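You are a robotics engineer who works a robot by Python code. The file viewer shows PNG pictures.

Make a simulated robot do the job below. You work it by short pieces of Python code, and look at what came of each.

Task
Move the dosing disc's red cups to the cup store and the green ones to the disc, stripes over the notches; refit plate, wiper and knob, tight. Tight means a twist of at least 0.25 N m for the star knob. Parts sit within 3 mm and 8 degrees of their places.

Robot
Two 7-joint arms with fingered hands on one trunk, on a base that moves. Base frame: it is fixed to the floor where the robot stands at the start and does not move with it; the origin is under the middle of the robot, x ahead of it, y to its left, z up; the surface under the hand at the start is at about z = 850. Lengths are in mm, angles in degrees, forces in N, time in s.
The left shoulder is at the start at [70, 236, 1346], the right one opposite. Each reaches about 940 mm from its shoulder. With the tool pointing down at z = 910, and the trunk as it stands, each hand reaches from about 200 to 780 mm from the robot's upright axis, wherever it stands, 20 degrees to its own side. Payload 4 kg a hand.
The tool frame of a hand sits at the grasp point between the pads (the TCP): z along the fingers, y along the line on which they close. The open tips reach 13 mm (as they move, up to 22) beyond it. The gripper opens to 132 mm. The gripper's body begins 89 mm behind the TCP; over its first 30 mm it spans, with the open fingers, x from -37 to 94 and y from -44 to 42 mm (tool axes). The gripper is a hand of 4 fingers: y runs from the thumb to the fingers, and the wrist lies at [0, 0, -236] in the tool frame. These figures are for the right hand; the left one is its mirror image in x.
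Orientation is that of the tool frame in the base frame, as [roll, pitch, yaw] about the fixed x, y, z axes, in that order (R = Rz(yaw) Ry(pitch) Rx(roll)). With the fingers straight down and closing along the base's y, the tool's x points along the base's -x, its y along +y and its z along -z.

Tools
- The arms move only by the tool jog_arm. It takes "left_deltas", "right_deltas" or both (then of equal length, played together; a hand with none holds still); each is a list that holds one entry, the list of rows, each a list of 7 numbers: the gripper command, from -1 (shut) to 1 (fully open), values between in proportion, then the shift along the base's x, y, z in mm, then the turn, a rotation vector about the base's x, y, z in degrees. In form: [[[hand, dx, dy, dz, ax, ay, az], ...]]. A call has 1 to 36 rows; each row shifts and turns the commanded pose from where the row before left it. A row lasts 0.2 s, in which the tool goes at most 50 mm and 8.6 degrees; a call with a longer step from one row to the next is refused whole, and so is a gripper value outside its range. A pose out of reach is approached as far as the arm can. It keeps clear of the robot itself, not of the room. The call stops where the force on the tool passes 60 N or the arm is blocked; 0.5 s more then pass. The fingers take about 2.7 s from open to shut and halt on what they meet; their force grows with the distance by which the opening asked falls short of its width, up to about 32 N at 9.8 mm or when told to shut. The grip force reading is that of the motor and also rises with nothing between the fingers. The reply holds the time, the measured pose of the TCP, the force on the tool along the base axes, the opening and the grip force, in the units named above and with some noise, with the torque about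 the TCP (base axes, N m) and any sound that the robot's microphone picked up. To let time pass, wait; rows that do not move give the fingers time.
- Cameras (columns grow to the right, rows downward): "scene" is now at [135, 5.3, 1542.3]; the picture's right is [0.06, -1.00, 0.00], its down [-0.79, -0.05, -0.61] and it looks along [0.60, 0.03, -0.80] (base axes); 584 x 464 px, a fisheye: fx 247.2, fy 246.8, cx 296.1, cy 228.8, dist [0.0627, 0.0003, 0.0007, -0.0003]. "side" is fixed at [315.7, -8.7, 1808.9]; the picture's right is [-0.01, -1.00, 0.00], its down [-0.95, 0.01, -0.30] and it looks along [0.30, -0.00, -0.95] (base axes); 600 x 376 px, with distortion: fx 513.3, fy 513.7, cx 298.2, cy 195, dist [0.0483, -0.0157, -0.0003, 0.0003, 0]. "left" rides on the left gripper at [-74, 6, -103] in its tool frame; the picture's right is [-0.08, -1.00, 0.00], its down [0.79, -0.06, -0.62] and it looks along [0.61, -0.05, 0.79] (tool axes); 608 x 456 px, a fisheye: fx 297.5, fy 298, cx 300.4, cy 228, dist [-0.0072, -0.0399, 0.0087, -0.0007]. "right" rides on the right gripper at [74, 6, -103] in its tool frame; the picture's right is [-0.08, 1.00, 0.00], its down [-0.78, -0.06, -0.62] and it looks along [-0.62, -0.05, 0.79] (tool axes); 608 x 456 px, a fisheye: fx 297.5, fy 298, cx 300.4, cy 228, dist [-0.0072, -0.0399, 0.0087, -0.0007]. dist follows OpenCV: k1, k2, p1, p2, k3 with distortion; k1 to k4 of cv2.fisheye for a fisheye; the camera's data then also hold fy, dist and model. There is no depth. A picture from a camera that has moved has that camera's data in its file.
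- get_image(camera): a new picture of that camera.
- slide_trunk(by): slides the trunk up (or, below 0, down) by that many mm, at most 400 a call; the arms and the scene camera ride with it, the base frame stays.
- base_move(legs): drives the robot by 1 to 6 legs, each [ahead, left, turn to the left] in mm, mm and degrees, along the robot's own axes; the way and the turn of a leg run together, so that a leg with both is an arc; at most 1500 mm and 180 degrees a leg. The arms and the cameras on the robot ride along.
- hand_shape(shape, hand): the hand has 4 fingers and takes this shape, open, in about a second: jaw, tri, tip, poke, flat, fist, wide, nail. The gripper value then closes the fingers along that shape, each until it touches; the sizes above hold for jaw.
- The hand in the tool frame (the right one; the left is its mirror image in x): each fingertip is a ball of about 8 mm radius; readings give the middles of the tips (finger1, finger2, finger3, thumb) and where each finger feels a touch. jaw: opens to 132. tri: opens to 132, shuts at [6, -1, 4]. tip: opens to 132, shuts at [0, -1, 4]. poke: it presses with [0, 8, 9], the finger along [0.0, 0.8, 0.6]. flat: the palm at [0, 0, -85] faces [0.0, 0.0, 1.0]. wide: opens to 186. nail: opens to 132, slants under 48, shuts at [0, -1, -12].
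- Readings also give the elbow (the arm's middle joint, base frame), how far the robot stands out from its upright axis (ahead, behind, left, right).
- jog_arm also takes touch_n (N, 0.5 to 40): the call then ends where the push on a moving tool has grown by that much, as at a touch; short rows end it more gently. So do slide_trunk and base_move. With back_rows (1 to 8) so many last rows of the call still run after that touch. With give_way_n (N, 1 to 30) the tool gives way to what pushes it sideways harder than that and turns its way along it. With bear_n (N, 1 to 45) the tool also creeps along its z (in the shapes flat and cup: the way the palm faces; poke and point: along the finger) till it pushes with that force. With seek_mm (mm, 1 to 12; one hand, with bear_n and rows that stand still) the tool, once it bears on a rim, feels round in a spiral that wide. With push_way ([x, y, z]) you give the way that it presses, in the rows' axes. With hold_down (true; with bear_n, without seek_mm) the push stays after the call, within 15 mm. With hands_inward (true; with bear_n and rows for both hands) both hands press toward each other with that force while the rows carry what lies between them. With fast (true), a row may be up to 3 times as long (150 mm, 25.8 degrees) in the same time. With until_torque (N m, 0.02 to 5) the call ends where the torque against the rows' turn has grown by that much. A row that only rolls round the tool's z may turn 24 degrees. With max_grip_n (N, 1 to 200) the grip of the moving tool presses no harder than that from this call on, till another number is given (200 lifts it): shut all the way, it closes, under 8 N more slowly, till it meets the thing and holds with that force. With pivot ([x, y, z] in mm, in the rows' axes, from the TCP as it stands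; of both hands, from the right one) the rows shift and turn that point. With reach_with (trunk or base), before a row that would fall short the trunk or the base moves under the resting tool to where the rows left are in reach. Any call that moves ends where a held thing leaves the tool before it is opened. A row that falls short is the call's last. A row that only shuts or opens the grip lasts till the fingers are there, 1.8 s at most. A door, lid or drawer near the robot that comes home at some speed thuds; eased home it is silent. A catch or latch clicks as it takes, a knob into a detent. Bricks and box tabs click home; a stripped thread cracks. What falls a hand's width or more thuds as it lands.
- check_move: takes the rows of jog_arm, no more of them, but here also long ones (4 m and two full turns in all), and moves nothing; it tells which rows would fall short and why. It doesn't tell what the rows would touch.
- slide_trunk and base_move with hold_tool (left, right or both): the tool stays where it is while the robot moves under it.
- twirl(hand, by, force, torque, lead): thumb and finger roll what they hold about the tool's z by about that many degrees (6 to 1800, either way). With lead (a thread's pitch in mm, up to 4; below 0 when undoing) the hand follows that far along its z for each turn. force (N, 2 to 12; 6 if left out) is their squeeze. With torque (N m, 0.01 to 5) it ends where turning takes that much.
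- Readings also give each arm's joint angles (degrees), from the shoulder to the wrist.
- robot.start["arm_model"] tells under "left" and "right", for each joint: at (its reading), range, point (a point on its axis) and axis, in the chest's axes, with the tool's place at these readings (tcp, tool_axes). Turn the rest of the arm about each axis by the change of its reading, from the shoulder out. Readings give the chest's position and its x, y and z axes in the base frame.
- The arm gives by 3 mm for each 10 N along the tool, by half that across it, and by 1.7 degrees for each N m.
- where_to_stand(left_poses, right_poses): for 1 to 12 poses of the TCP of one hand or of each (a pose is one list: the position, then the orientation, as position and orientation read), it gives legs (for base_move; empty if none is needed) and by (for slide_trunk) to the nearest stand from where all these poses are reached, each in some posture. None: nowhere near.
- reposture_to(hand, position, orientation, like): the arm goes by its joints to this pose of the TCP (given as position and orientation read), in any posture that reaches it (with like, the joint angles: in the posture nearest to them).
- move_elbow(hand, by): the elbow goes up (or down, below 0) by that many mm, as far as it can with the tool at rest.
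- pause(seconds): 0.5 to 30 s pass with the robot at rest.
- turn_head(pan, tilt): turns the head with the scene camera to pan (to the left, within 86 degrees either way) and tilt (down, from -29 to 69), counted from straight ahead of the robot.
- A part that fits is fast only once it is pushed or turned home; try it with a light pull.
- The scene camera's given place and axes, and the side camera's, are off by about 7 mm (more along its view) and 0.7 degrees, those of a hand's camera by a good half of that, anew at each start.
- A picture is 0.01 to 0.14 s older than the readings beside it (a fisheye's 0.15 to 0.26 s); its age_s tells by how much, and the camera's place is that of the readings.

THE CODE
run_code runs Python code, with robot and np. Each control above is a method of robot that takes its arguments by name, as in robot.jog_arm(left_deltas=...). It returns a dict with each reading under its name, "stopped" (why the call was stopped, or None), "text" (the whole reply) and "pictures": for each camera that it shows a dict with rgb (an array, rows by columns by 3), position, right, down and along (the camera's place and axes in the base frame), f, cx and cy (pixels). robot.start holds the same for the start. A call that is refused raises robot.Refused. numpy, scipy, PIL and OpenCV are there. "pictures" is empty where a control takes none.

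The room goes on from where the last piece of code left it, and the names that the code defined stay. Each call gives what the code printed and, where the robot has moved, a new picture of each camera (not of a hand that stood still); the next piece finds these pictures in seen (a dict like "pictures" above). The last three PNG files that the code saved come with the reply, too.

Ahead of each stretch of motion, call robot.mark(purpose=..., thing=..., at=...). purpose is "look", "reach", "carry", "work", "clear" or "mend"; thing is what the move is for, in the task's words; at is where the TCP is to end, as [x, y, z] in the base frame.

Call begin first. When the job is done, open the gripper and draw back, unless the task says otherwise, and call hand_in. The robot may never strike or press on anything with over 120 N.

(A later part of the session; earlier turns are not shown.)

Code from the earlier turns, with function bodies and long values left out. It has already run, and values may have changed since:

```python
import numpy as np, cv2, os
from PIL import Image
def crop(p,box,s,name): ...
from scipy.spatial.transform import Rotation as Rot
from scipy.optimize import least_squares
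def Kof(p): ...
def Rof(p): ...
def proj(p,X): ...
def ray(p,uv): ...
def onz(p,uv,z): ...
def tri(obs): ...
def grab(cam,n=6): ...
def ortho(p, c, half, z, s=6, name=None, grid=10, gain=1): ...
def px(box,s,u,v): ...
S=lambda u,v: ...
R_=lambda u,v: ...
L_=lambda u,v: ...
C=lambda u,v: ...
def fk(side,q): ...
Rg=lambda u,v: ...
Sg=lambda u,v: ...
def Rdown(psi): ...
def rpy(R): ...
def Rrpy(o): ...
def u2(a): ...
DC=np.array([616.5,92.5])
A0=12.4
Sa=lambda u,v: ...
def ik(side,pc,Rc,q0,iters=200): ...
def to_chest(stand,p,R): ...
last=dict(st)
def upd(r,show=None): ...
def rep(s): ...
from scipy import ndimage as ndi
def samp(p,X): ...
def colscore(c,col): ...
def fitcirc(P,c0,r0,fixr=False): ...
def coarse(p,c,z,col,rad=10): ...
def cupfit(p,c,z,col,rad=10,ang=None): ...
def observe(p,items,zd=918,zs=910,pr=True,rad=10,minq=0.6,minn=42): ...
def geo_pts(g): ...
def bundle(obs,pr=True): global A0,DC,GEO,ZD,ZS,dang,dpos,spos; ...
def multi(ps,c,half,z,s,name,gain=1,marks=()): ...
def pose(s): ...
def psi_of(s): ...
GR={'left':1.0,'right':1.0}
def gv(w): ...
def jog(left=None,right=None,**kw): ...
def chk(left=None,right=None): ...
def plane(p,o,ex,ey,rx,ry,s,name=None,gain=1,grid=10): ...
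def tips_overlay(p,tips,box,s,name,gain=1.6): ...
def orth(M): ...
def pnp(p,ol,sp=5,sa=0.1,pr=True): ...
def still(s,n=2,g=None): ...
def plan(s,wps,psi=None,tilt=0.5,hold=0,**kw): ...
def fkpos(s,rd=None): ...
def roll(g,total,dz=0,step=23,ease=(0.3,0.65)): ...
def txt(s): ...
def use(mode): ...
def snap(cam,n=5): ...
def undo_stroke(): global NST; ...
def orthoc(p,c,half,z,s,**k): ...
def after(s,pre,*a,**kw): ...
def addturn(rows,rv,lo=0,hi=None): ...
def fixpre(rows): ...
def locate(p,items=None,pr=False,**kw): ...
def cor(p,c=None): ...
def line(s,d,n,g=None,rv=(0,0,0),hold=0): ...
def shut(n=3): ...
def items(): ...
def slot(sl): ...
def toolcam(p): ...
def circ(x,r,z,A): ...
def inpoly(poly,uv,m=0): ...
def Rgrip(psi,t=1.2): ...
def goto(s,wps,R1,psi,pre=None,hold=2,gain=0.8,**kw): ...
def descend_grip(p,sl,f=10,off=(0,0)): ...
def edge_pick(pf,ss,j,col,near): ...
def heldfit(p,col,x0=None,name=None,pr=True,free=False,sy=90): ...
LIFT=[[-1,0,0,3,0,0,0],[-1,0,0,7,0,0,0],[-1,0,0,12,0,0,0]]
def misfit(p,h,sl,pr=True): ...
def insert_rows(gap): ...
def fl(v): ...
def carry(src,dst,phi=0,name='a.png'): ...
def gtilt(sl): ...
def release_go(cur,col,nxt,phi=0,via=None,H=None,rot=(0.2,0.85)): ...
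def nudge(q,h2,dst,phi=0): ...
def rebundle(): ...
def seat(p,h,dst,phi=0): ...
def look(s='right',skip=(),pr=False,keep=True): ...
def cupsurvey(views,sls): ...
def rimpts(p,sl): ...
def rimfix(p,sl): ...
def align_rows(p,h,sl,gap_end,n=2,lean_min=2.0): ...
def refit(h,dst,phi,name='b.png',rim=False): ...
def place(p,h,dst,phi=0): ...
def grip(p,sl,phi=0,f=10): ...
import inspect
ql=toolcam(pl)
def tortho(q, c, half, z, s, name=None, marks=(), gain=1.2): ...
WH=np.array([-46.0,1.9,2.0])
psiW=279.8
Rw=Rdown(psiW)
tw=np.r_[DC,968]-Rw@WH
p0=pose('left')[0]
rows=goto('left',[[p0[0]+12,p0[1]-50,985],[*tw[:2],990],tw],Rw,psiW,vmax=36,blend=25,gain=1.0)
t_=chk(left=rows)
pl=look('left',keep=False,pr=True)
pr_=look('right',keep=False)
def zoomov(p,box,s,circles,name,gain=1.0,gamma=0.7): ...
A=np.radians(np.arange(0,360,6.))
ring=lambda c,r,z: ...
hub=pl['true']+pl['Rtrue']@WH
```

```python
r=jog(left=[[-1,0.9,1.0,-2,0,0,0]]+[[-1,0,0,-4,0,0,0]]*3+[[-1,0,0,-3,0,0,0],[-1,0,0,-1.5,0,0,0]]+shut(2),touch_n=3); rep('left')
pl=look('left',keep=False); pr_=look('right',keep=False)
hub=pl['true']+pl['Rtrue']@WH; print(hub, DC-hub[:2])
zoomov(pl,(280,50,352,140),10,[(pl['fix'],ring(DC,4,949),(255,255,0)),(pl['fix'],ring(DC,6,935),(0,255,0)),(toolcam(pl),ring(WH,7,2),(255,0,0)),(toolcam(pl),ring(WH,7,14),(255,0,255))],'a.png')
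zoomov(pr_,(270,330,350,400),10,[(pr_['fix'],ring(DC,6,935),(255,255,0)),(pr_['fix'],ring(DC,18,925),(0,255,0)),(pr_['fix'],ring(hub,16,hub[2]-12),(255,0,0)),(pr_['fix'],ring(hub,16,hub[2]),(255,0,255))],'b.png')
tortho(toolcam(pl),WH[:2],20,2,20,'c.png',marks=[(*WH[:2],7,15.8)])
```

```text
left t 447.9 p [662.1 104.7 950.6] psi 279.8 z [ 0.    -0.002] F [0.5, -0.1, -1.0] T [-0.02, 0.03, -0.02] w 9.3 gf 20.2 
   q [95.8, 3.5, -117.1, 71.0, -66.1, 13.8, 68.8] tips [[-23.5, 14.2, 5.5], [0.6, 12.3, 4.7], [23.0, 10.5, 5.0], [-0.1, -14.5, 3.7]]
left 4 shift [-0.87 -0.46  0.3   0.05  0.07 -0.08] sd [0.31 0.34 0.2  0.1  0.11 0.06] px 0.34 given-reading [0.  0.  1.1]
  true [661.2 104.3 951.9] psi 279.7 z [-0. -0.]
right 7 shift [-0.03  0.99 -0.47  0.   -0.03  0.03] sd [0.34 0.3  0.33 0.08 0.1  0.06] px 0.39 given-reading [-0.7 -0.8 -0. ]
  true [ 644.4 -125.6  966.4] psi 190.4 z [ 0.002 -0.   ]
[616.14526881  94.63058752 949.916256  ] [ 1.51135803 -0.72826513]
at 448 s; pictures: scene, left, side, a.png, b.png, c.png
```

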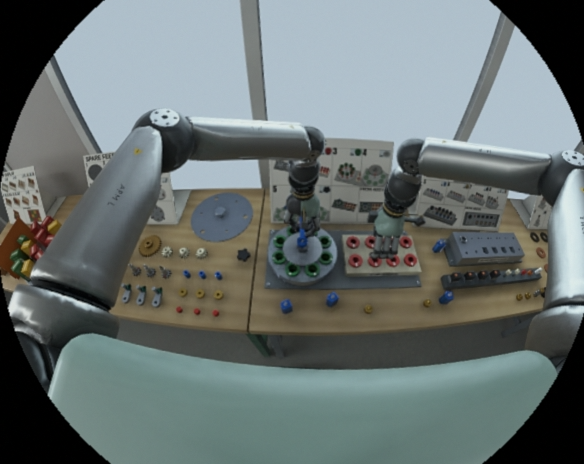

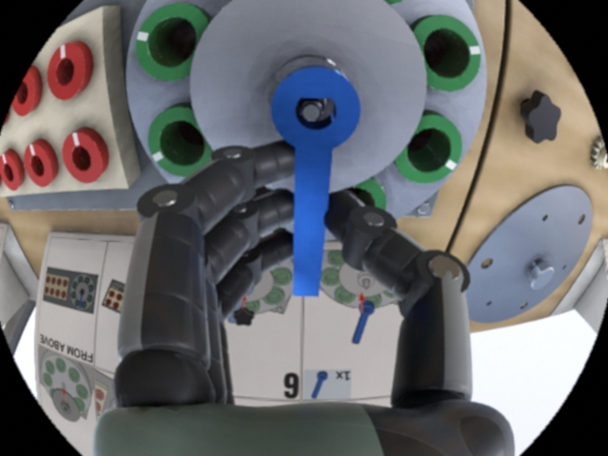

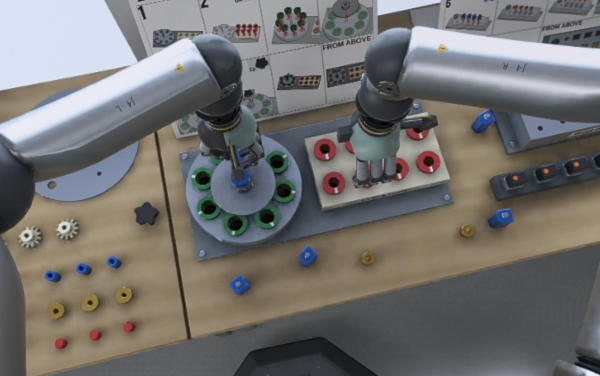

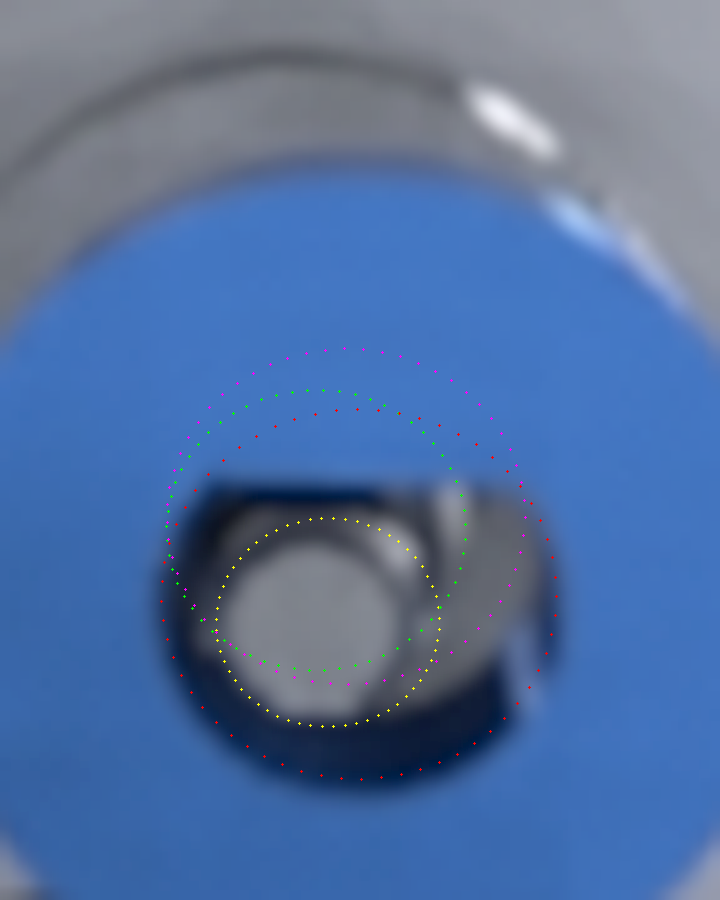

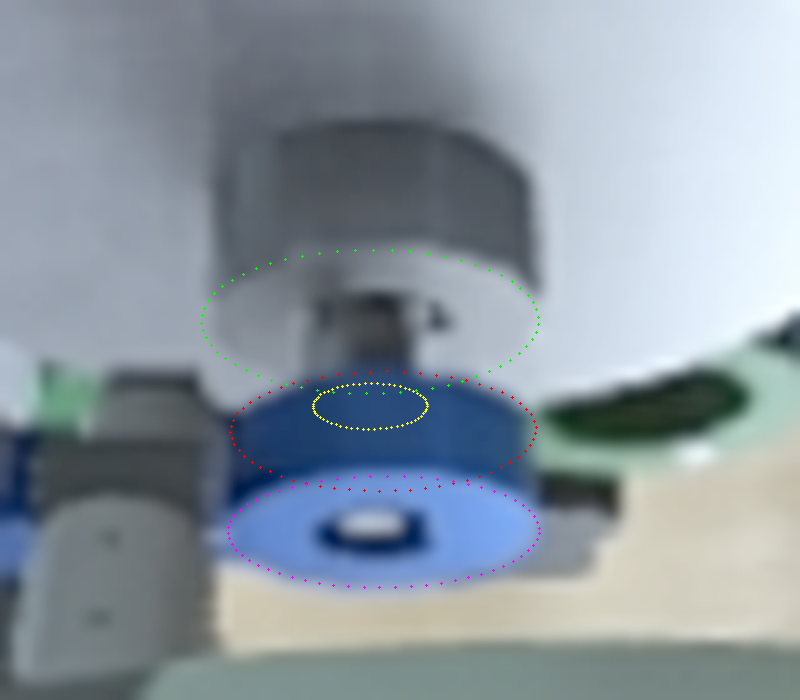

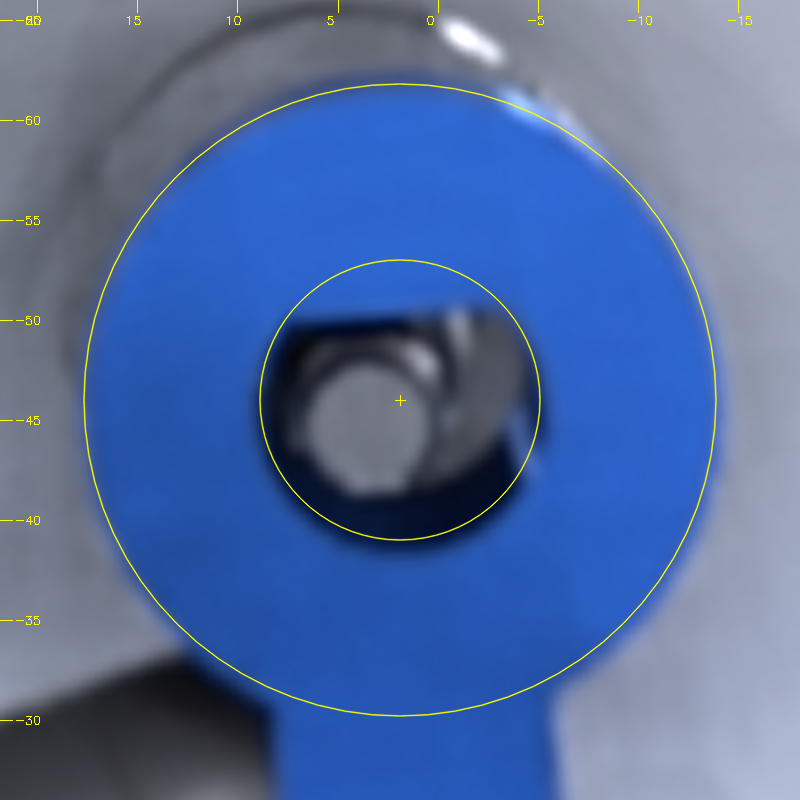

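```python
r=jog(left=[[-1,1.3,-1.3,-0.5,0,0,0],[-1,0,0,-1.2,0,0,0],[-1,0,0,-1.8,0,0,0]]+[[-1,0,0,-2.5,0,0,0]]*3+[[-1,0,0,-1.5,0,0,0]]*3+shut(1),touch_n=3); rep('left')
def wipview():
    global pl,pr_,hub
    pl=look('left',keep=False); pr_=look('right',keep=False)
    hub=pl['true']+pl['Rtrue']@WH; print(hub, DC-hub[:2])
    zoomov(pr_,(240,320,350,400),8,[(pr_['fix'],ring(DC,18,925),(0,255,0)),(pr_['fix'],ring(DC,16,925),(255,0,0)),(pr_['fix'],ring(DC,16,937),(255,0,255))],'b.png')
    tortho(toolcam(pl),WH[:2],20,2,20,'c.png',marks=[(*WH[:2],7,15.8)])
wipview()
```

```text
STOPPED: stopped in row 10 (left hand): the force on the tool changed by as much as was asked; the commanded pose now lies on the row's line, as far along as the tool got
left t 450.9 p [663.1 103.  936.7] psi 279.7 z [ 0.    -0.002] F [-1.1, -0.1, 1.0] T [-0.01, 0.01, 0.03] w 8.4 gf 20.3 
   q [94.2, 2.6, -117.7, 69.0, -65.3, 13.3, 68.1] tips [[-22.4, 12.1, 3.4], [-0.1, 9.6, 4.4], [23.0, 10.3, 3.7], [0.0, -11.1, 2.1]]
left 3 shift [-0.14 -0.37  0.05  0.01  0.01 -0.06] sd [0.25 0.3  0.17 0.1  0.1  0.05] px 0.08 given-reading [ 0.  -0.4  0.9]
  true [663.  102.2 937.6] psi 279.7 z [-0.    -0.001]
right 7 shift [ 0.18  0.84 -0.63  0.   -0.01  0.03] sd [0.34 0.3  0.33 0.08 0.09 0.06] px 0.38 given-reading [-0.7 -0.8 -0. ]
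  true [ 644.5 -125.7  966.3] psi 190.4 z [ 0.002 -0.   ]
[617.94369886  92.59123645 935.65405073] [-0.28707202  1.31108594]
at 451 s; pictures: scene, left, side, b.png, c.png
```

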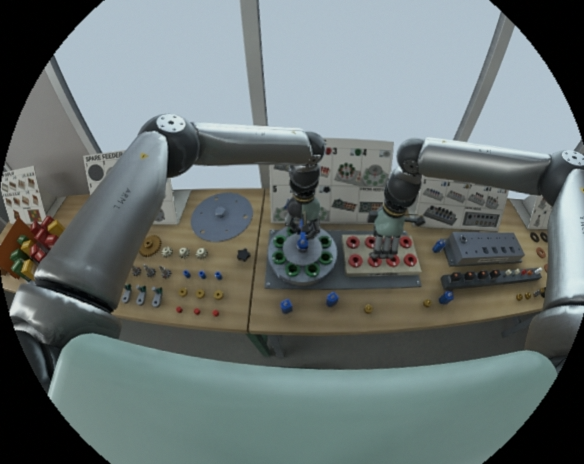

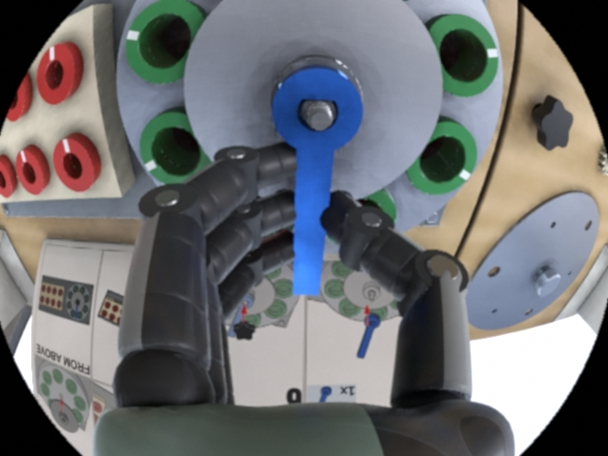

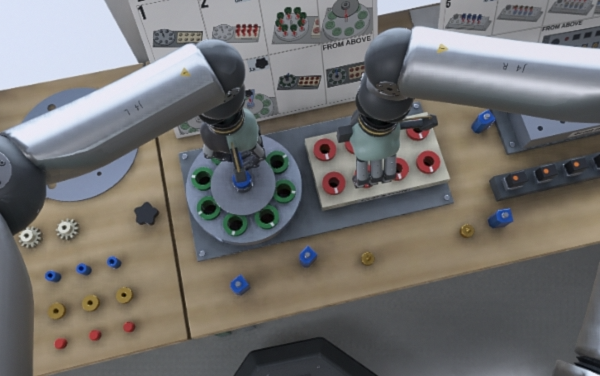

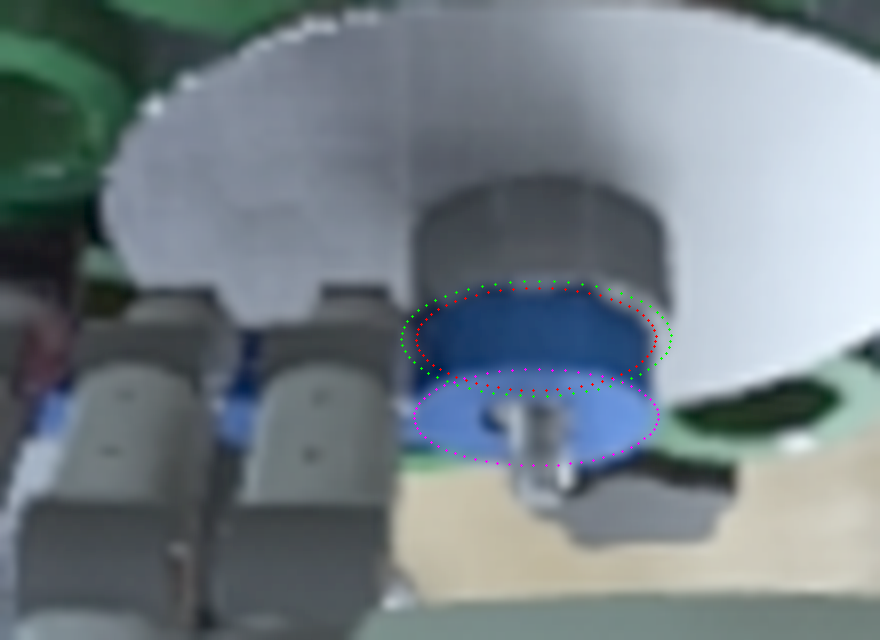

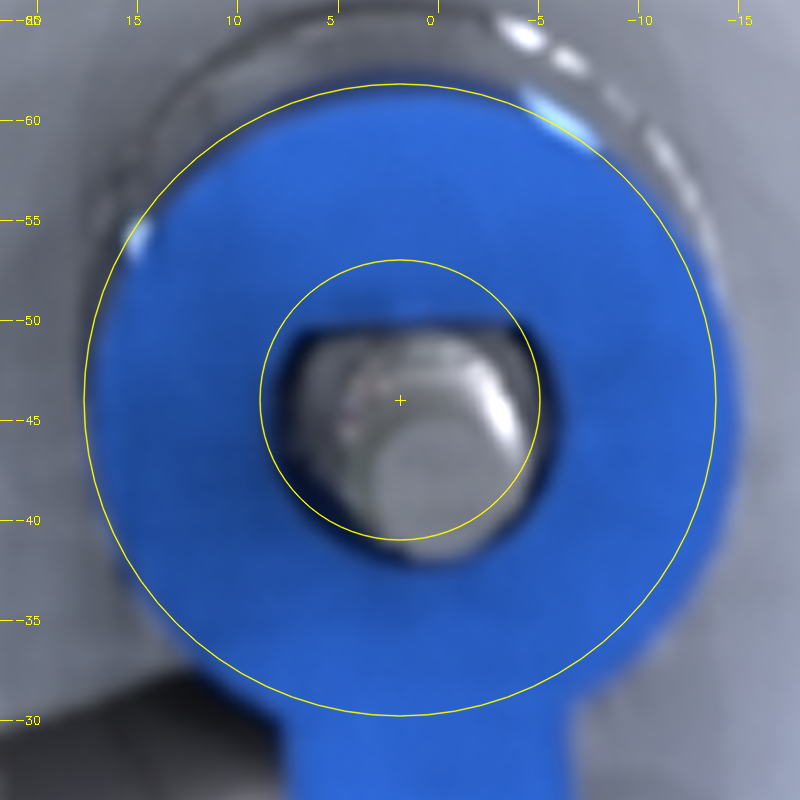

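```python
ps=snap('side')
multi([ps,pl],(573,278),35,875,10,'a.png',gain=1.6,marks=[(573,278,22,15.5)])
print(pl['fix']['position'])
```

```text
[ 591.62118204   80.95349427 1039.57554181]
at 451 s; pictures: a.png
```

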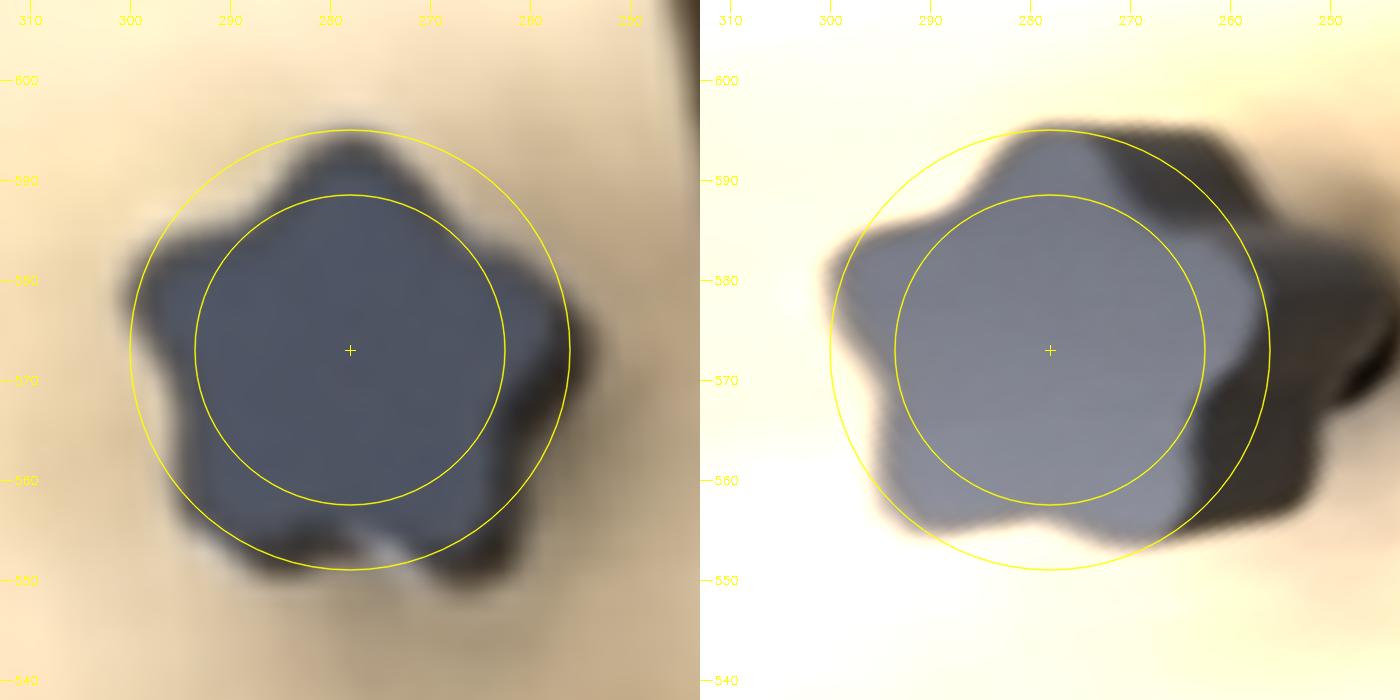

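```python
p0=pose('left')[0]; KC=np.array([573.2,279.0])
robot.mark(purpose='clear',thing='wiper',at=fl([*p0[:2],975]))
jog(left=[[gv(34),0,0,0,0,0,0]])
robot.mark(purpose='reach',thing='star knob',at=fl([*KC,872.5]))
rows=goto('left',[[*p0[:2],982],[600,225,975],[*KC,940],[*KC,898]],Rgrip(356.8,0.3),356.8,vmax=32,blend=20,rot=(0.15,0.85),gain=1.0,w=60,wspan=(0.2,0.7))
t_=chk(left=rows); print(len(rows)); assert 'every row is in reach' in t_, t_
r=jog(left=rows); rep('left')
pl=snap('left'); pr_=look('right',keep=False)
multi([pl],KC,35,875,10,'a.png',gain=1.4,marks=[(*KC,22,15.5)])
zoomov(pr_,(200,300,350,400),6,[(pr_['fix'],ring(DC,18,925),(0,255,0)),(pr_['fix'],ring(DC,16,925),(255,0,0)),(pr_['fix'],ring(DC,16,937),(255,0,255))],'b.png')
ps=snap('side'); multi([ps],DC+[30,0],90,935,5,'c.png',gain=1.2,marks=[(*DC,16),(*(DC+100*u2(A0)),7)])
```

```text
17
left t 456.5 p [571.  278.2 898.4] psi 356.8 z [ 0.007 -0.002] F [0.2, -0.1, 0.9] T [-0.01, 0.04, 0.0] w 59.2 gf 0.1 
   q [88.4, 34.8, -113.2, 93.9, -65.5, -3.4, 135.4] tips [[-22.6, 37.1, 5.6], [0.8, 37.8, 5.1], [22.8, 38.4, 5.6], [-0.3, -38.5, 2.8]]
right 7 shift [-0.23  0.53 -0.32  0.05  0.    0.06] sd [0.34 0.29 0.37 0.09 0.09 0.05] px 0.36 given-reading [-0.9 -0.8  0.2]
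  true [ 644.2 -124.8  966.6] psi 190.4 z [ 0.002 -0.001]
at 457 s; pictures: scene, left, side, a.png, b.png, c.png
```

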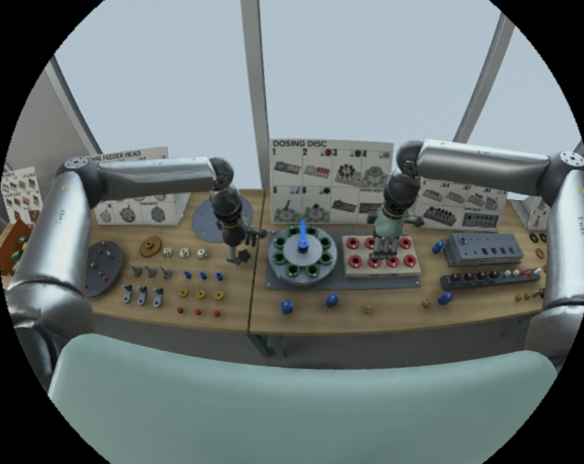

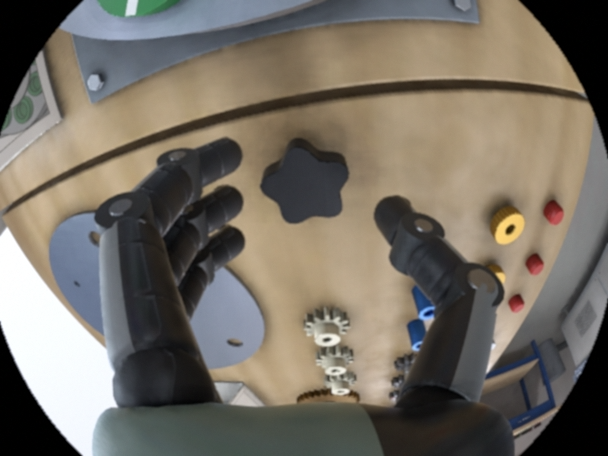

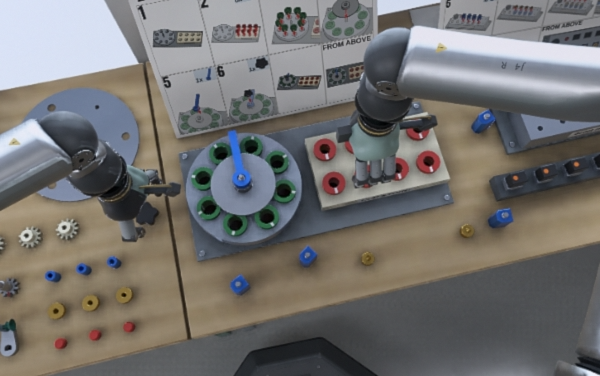

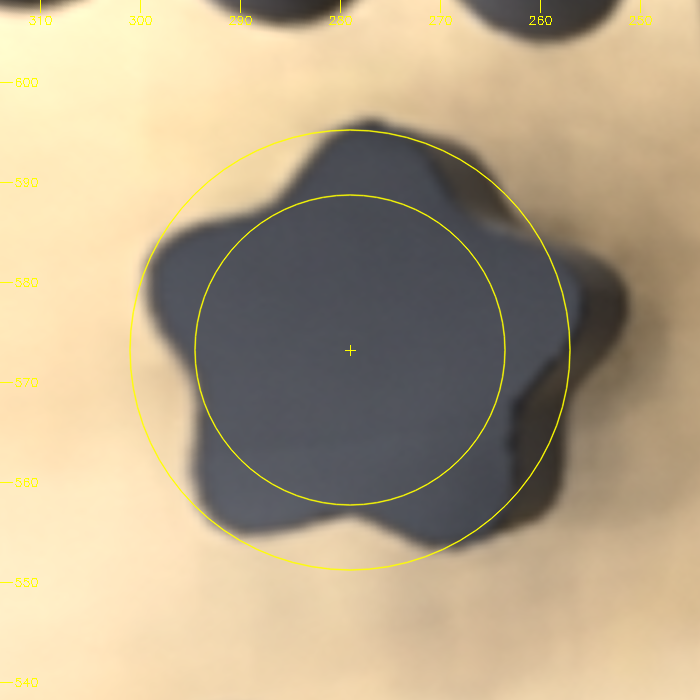

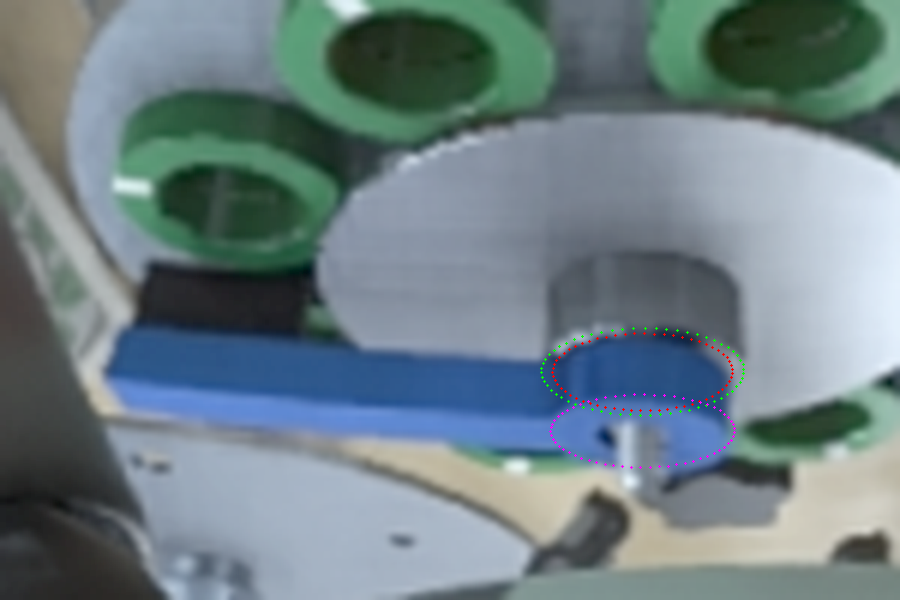

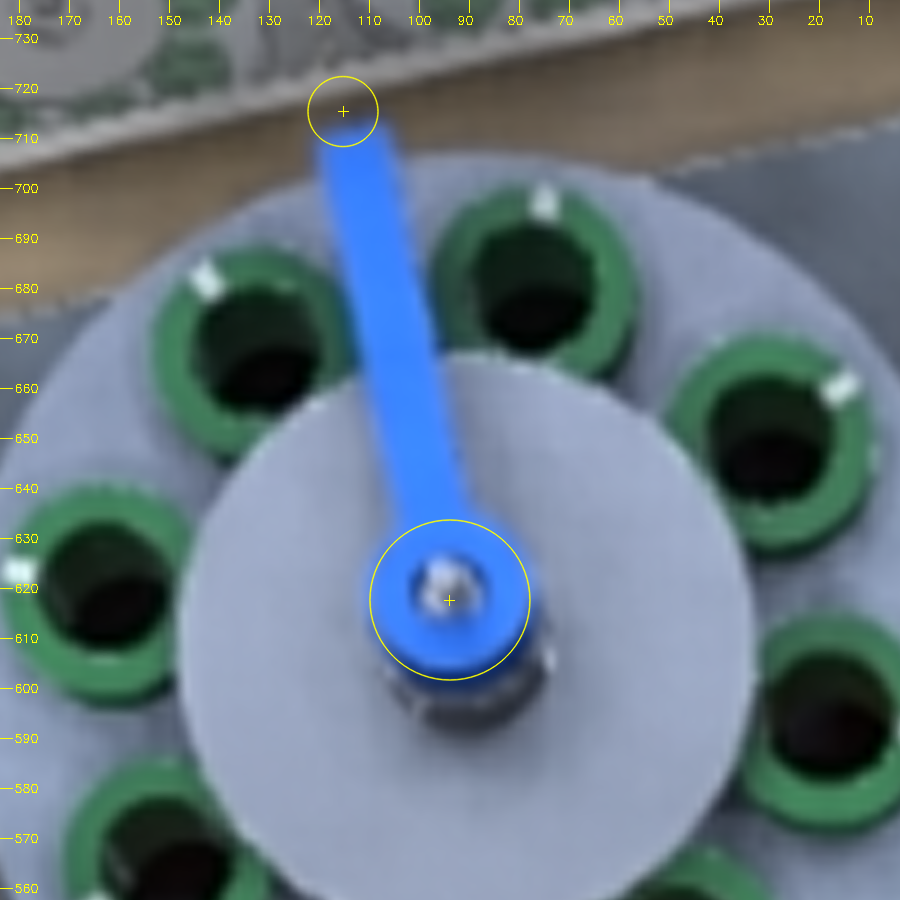

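```python
TH=np.radians(np.arange(0,360,3.))
def star(x,z,sh,TH=TH):
    r=sh[0]+sh[1]*np.cos(5*TH)+sh[2]*np.cos(10*TH); a=TH+np.radians(x[5])
    R=Rot.from_rotvec(np.radians([x[3],x[4],0])).as_matrix()
    return x[:3]+np.c_[r*np.cos(a),r*np.sin(a),np.full(len(a),z)]@R.T
KSH=np.array([19.4,2.8,-0.2,14.])
def knobfit(p,x0,name=None,free=False,sz=2,st=3,Ws=(5,3,2,1.5),tips=True,pr=True):
    q=toolcam(p); g=np.asarray(p['rgb'],float).sum(2)/3; x=np.array(x0,float); sh=KSH.copy(); xp=x.copy()
    for W in Ws:
        U=[proj(q,star(x,0,sh)),proj(q,star(x,sh[3],sh))]; E=[]
        for j,u in enumerate(U):
            t=np.roll(u,-1,0)-np.roll(u,1,0); n=np.c_[t[:,1],-t[:,0]]; n/=np.linalg.norm(n,axis=1)[:,None]
            if ((u-u.mean(0))*n).sum()<0: n=-n
            mid=[proj(q,star(x,sh[3]*f,sh)) for f in (0.15,0.5,1.0)] if j==0 else [proj(q,star(x,sh[3]*f,sh)) for f in (0,0.4,0.75)]
            hid=np.zeros(len(u),bool)
            for m in mid: hid|=inpoly(u+n*0.8,m,0)
            ss=np.arange(-W-1.5,W+1.51,0.25)
            for i in np.where(~hid)[0]:
                pf=ndi.map_coordinates(g,(u[i]+ss[:,None]*n[i]).T[::-1],order=1); d=np.gradient(ndi.gaussian_filter1d(pf,2)); k=6+d[6:-6].argmax()
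                if pf[min(k+6,len(pf)-1)]-pf[max(k-6,0)]<22 or pf[max(k-6,0)]>85 or k in(6,len(pf)-7): continue
                ww=np.clip(d[k-5:k+6],0,None); E.append((j,i,u[i]+(ww@ss[k-5:k+6]/ww.sum())*n[i],n[i]))
        J=np.array([e[0] for e in E]); I=np.array([e[1] for e in E]); Pp=np.array([e[2] for e in E]); N=np.array([e[3] for e in E])
        def f(y):
            Uu=np.array([proj(q,star(y[:6],z,y[6:])) for z in (0,y[9])])
            return np.r_[((Uu[J,I]-Pp)*N).sum(1)/0.3,(y[3:5]-xp[3:5])/st,(y[2]-xp[2])/sz,(y[6:]-KSH)/(np.array([2,2,1,3.]) if free else 0.01)]
        r=least_squares(f,np.r_[x,sh],loss='cauchy',f_scale=1.5); x=r.x[:6]; sh=r.x[6:]
    if pr: print('  knob top',x[:3].round(1),'tilt',x[3:5].round(1),'lobe %.1f'%x[5],'n',np.bincount(J,minlength=2),'res %.2f'%(0.3*np.median(abs(r.fun[:len(J)]))),sh.round(2) if free else '')
    if name:
        c=proj(q,x[:3])[0].astype(int); box=np.array([c[0]-75,c[1]-75,c[0]+75,c[1]+65]); s=6
        im=np.array(crop(p,tuple(box),s,name)); im=np.ascontiguousarray((255*(im/255.)**0.6).astype(np.uint8))
        for z,cc in ((0,(255,255,0)),(sh[3],(0,255,255))):
            for u in (proj(q,star(x,z,sh))-box[:2]+.5)*s-.5: cv2.circle(im,(int(round(u[0])),int(round(u[1]))),1,cc,-1)
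        for u in (Pp-box[:2]+.5)*s-.5: cv2.circle(im,(int(round(u[0])),int(round(u[1]))),3,(255,0,0),1)
        Image.fromarray(im).save(name)
    return x,sh
pT,RT=pose('left'); c0=RT.T@(np.r_[573.3,277.6,875]-pT); print(c0)
rv=Rot.from_matrix(RT.T@Rdown(psi_of('left'))).as_rotvec(degrees=True); print(rv)
xk,sh=knobfit(pl,[*c0,rv[0],rv[1],90],name='a.png',free=True,sz=0.05,st=0.3)
```

```text
[-0.4298336   2.16648291 23.41648127]
[ 0.39999929  0.10000203 -0.00034907]
  knob top [12.3 -9.5 23.4] tilt [0.4 0.1] lobe 123.1 n [1 5] res 0.09 [20.34  6.06 -0.61 13.35]
at 457 s; pictures: a.png
```

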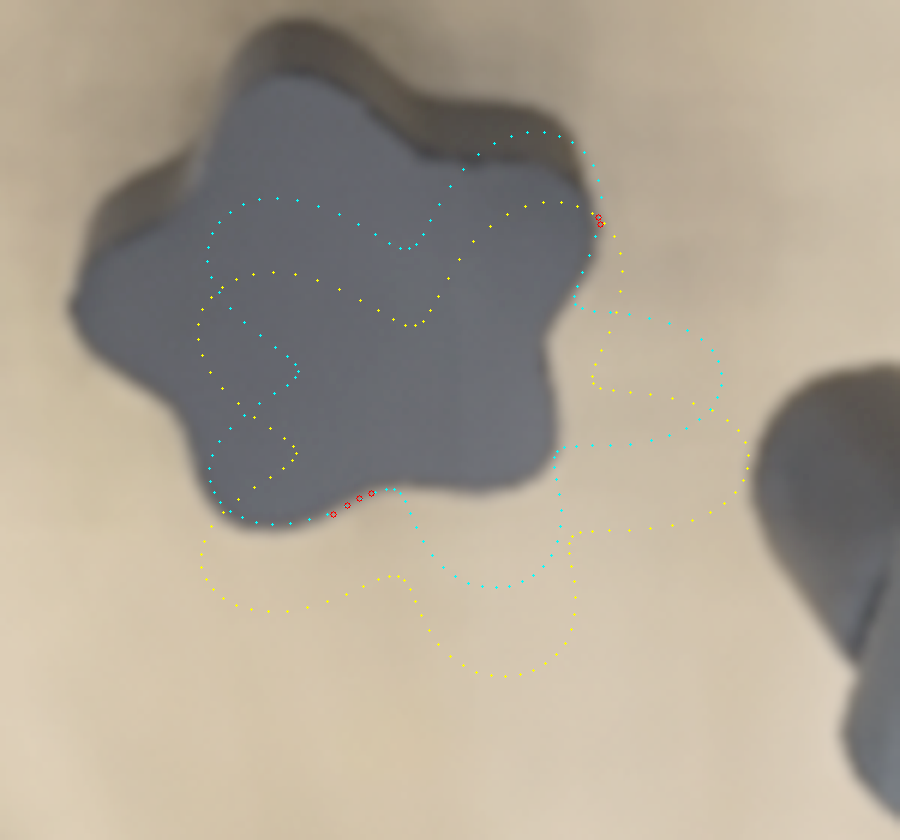

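```python
src=inspect.getsource(knobfit).replace("hid|=inpoly(u+n*0.8,m,0)","hid|=np.array([cv2.pointPolygonTest(m.astype(np.float32),(float(a_[0]),float(a_[1])),True)>0 for a_ in u+n*0.8])")
exec(src)
xk,sh=knobfit(pl,[*c0,rv[0],rv[1],90],name='a.png',free=True,sz=0.05,st=0.3,Ws=(3,))
```

```text
  knob top [-0.1  1.2 23.4] tilt [0.6 0.1] lobe 90.2 n [64 46] res 0.13 [19.7   2.76  0.04 12.22]
at 457 s; pictures: a.png
```

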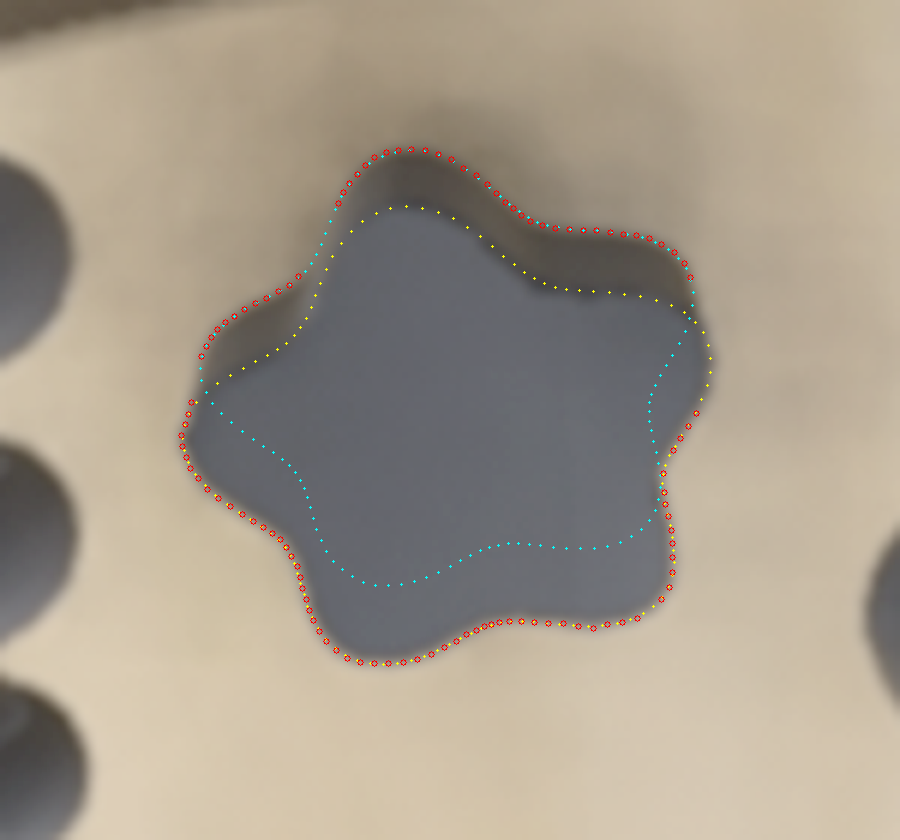

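```python
KSH=np.array([19.5,2.74,0.04,12.1])
xk,sh=knobfit(pl,xk,sz=3,st=0.3,Ws=(2,1.5))
d=RT@np.array([xk[0],xk[1]+0.3,xk[2]+1.5]); print(d)
r=jog(left=line('left',d,5,hold=2),touch_n=3); rep('left')
pl=snap('left'); xk2,sh=knobfit(pl,[0,0,-1.5,0.4,0.1,90],name='a.png',sz=3,st=0.3,Ws=(3,2,1.5))
```

```text
knob top [-0.9  1.2 21.9] tilt [ 0.6 -0.1] lobe 90.3 n [75 48] res 0.04 
[  1.62390376  -1.03110454 -23.41622526]
left t 458.1 p [574.  276.4 873.8] psi 356.8 z [ 0.007 -0.002] F [-0.3, 0.3, -0.4] T [0.01, 0.04, 0.0] w 59.2 gf 0.0 
   q [85.6, 33.5, -113.7, 90.9, -63.5, -4.5, 133.9] tips [[-22.6, 37.1, 5.6], [0.8, 37.8, 5.1], [22.8, 38.4, 5.6], [-0.3, -38.5, 2.8]]
  knob top [ 1.3 -1.3 -2.2] tilt [ 0.2 -0.2] lobe 90.4 n [75 37] res 0.04
at 458 s; pictures: scene, left, side, a.png
```

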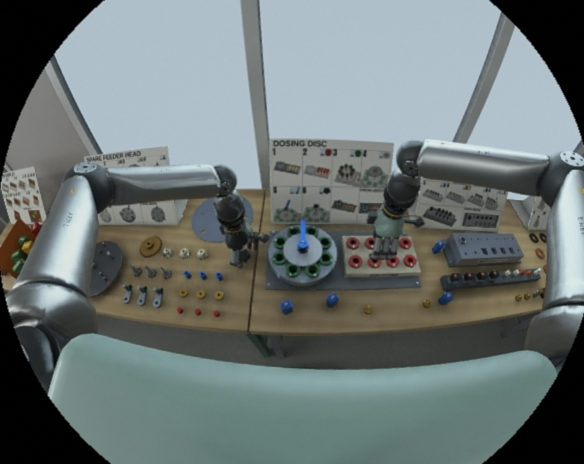

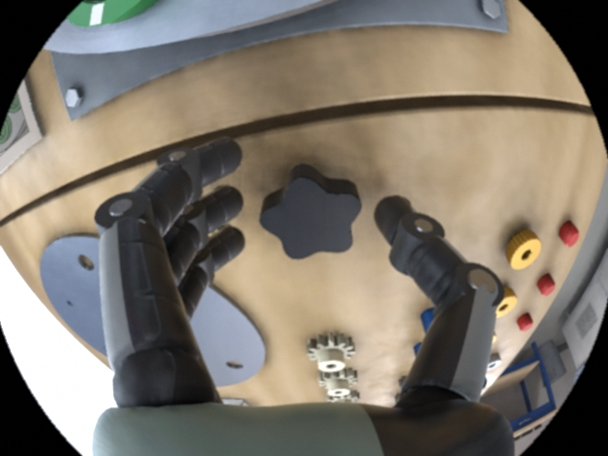

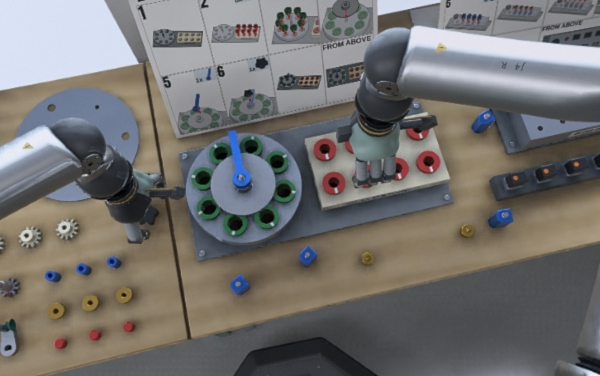

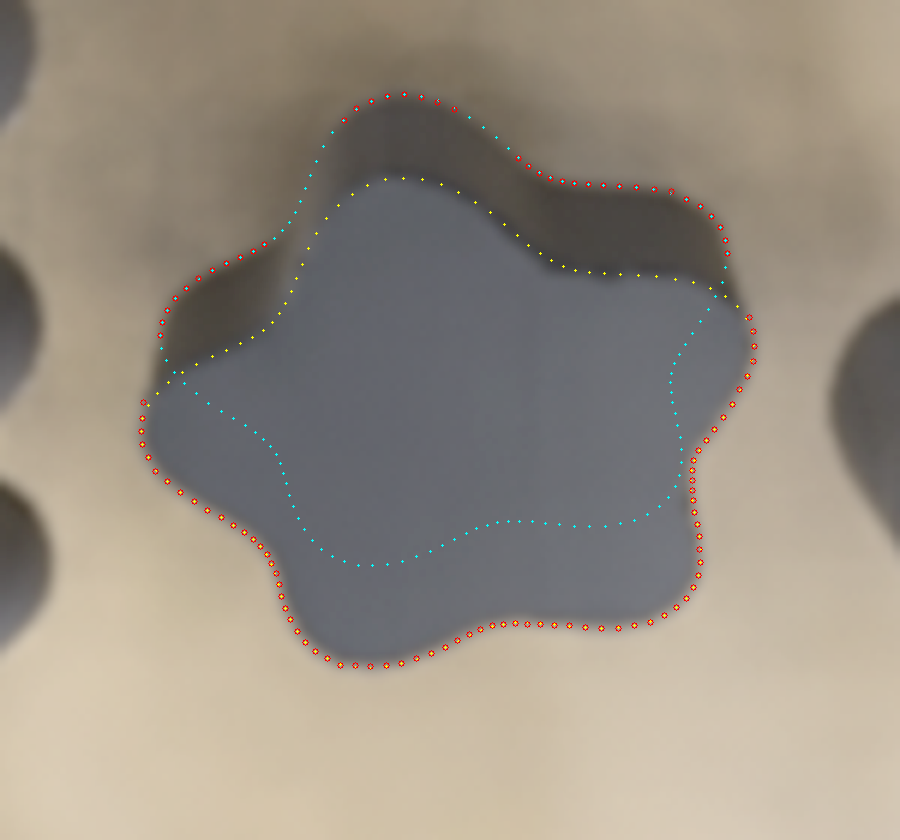

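```python
e=pose('left')[1]@np.array([0.7,0,0]); g=GR['left']
jog(left=[[g,float(e[0]),float(e[1]),0.3,0,0,0]]+shut(7),max_grip_n=20); rep('left'); print(last.get('left_touch'))
pl=snap('left'); xk3,sh=knobfit(pl,xk2,name='a.png',sz=3,st=3,Ws=(3,3,2,1.5))
```

```text
left t 461.0 p [574.4 277.7 876.4] psi 356.8 z [ 0.007 -0.002] F [-0.6, 0.5, 0.5] T [0.05, 0.01, 0.01] w 27.5 gf 20.2 
   q [85.7, 33.7, -113.7, 91.0, -63.5, -4.4, 133.9] tips [[-23.6, 11.1, 4.6], [0.5, 25.6, 4.4], [23.0, 11.0, 5.2], [0.0, -27.5, 3.5]]
[[-18.8, 6.4, 4.7], [0.5, 18.8, 3.3], [21.3, 6.8, 5.2], [-0.1, -19.6, 3.2]]
  knob top [ 0.2 -2.9 -2. ] tilt [ 2.2 -0.7] lobe 86.7 n [40 26] res 0.20
at 461 s; pictures: scene, left, side, a.png
```

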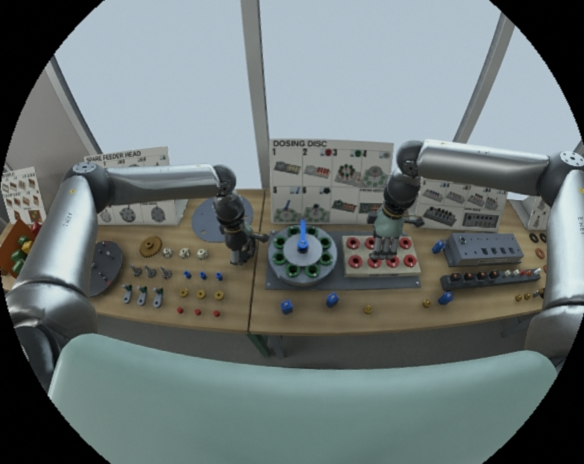

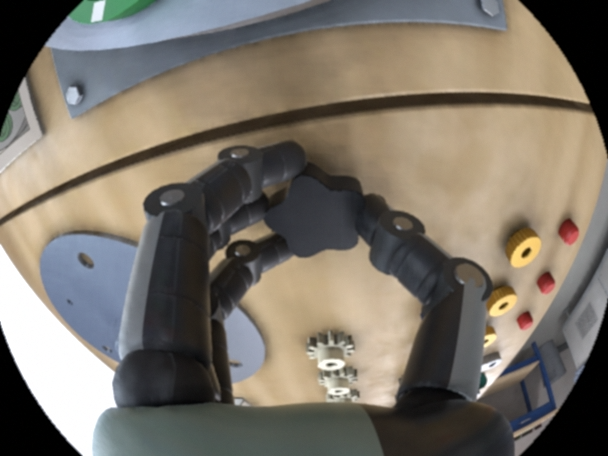

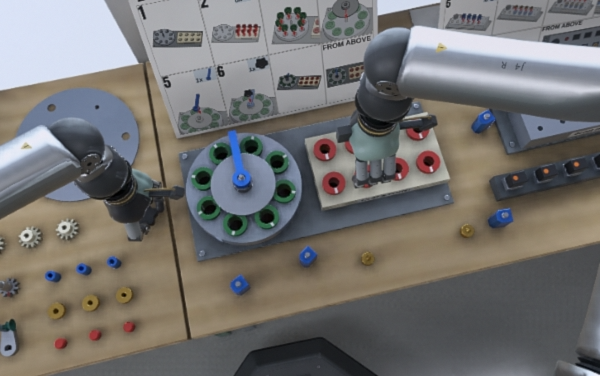

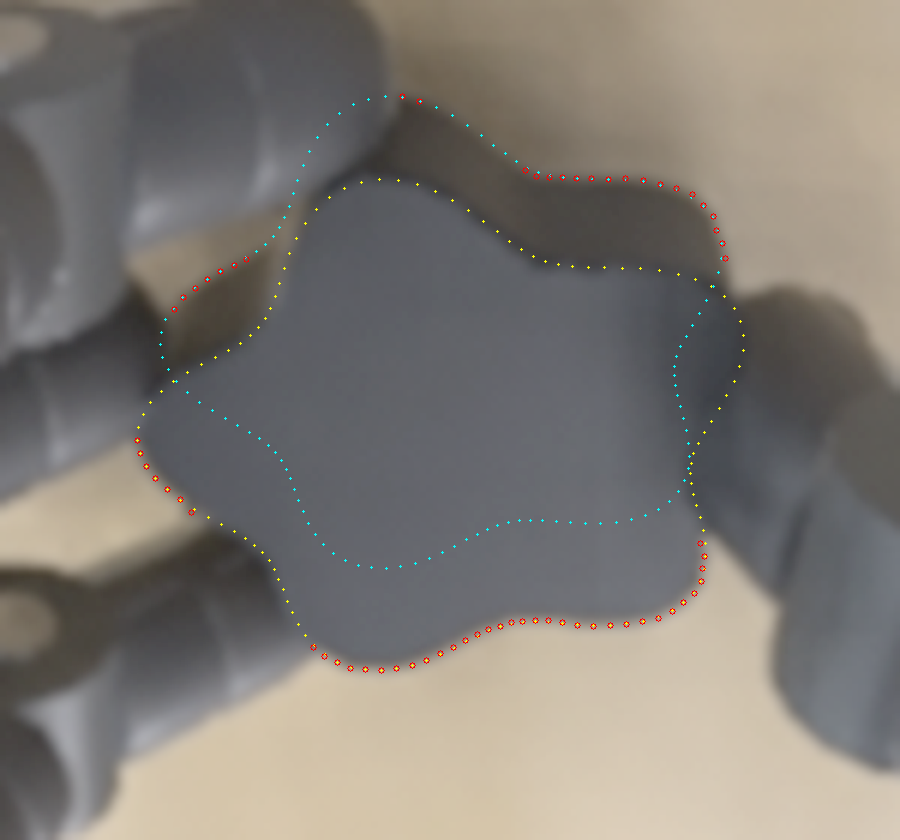

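```python
psiK=353.; Rk=Rgrip(psiK,1.0); p0=pose('left')[0]
KB=np.array([0.0,-3.5,25.]); tk=np.r_[DC,957]-Rk@KB; print(tk)
robot.mark(purpose='carry',thing='star knob',at=fl([*tk[:2],968]))
rows=goto('left',[[*p0[:2],965],[*tk[:2],1004],tk],Rk,psiK,pre=LIFT,vmax=34,blend=22,gain=1.0)
t_=chk(left=rows); print(len(rows)); assert 'every row is in reach' in t_, t_
r=jog(left=rows); rep('left'); print(last.get('left_touch'))
pl=look('left',keep=False,pr=True); pr_=look('right',keep=False)
xk4,sh=knobfit(pl,xk3,name='a.png',sz=1,st=3,Ws=(3,3,2,1.5))
def kpose(pl,x):
    Rc=pl['Rtrue']@Rot.from_rotvec(np.radians([x[3],x[4],0])).as_matrix(); top=pl['true']+pl['Rtrue']@x[:3]
    return top,Rc[:,2]
top,ax=kpose(pl,xk4); bot=top+26*ax; print(top,ax,bot,DC-bot[:2])
zoomov(pr_,(260,330,360,410),9,[(pr_['fix'],ring(DC,4,949),(255,255,0)),(pr_['fix'],ring(bot,10,bot[2]),(255,0,0)),(pr_['fix'],ring(DC,16,937),(255,0,255))],'b.png')
print([j['range'] for j in robot.start['arm_model']['left']['joints']] if 'joints' in robot.start['arm_model']['left'] else robot.start['arm_model']['left'].keys())
```

```text
[620.6969513   93.52901748 982.0572758 ]
15
left t 465.1 p [622.4  93.3 980.3] psi 352.9 z [ 0.017 -0.002] F [0.3, -0.3, 0.0] T [0.02, 0.0, 0.01] w 27.4 gf 19.7 
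   q [98.1, 8.0, -112.8, 84.5, -68.6, 9.0, 149.6] tips [[-23.6, 11.1, 4.6], [0.6, 24.3, 5.1], [22.2, 11.2, 5.1], [0.0, -27.5, 3.5]]
[[-18.6, 7.6, 5.4], [1.4, 19.1, 4.3], [21.1, 5.7, 5.2], [-0.1, -19.7, 2.8]]
left d 3 [544.  106.9] [ 1.3 -0.4] r 13.9 e 0.08 n 50 da 0.7 q 0.69
left d 4 [556.2  50. ] [ 1.  -0.4] r 13.8 e 0.12 n 52 da -0.6 q 0.76
left d 5 [604.9  19. ] [0.6 0.1] r 13.7 e 0.11 n 51 da 0.5 q 0.80
left d 6 [662.4  31.4] [ 1.2 -0. ] r 13.9 e 0.11 n 55 da 0.7 q 0.84
left d 7 [693.8  80.6] [1.1 0.1] r 13.8 e 0.17 n 51 da 0.9 q 0.71
left 5 shift [-0.78 -0.04 -0.01  0.04  0.1  -0.05] sd [0.44 0.34 0.28 0.1  0.12 0.07] px 0.33 given-reading [-0.2 -0.3  0.5]
  true [621.3  93.  980.9] psi 352.8 z [ 0.014 -0.001]
right 7 shift [ 0.27  0.14 -0.   -0.01 -0.01  0.04] sd [0.33 0.3  0.33 0.08 0.09 0.06] px 0.39 given-reading [-0.6 -0.3 -0.1]
  true [ 644.3 -125.7  966.4] psi 190.4 z [0.002 0.001]
  knob top [ 0.4 -2.9 -2. ] tilt [ 2.3 -1.3] lobe 86.3 n [40 33] res 0.19 
[618.4908543   93.81203824 982.77746646] [-0.02854782 -0.01788059 -0.99943249] [617.74861088  93.34714286 956.79222166] [-0.09198405  0.55517952]
dict_keys(['at', 'range', 'point', 'axis', 'slides', 'tcp', 'tool_axes'])
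at 465 s; pictures: scene, left, side, a.png, b.png
```

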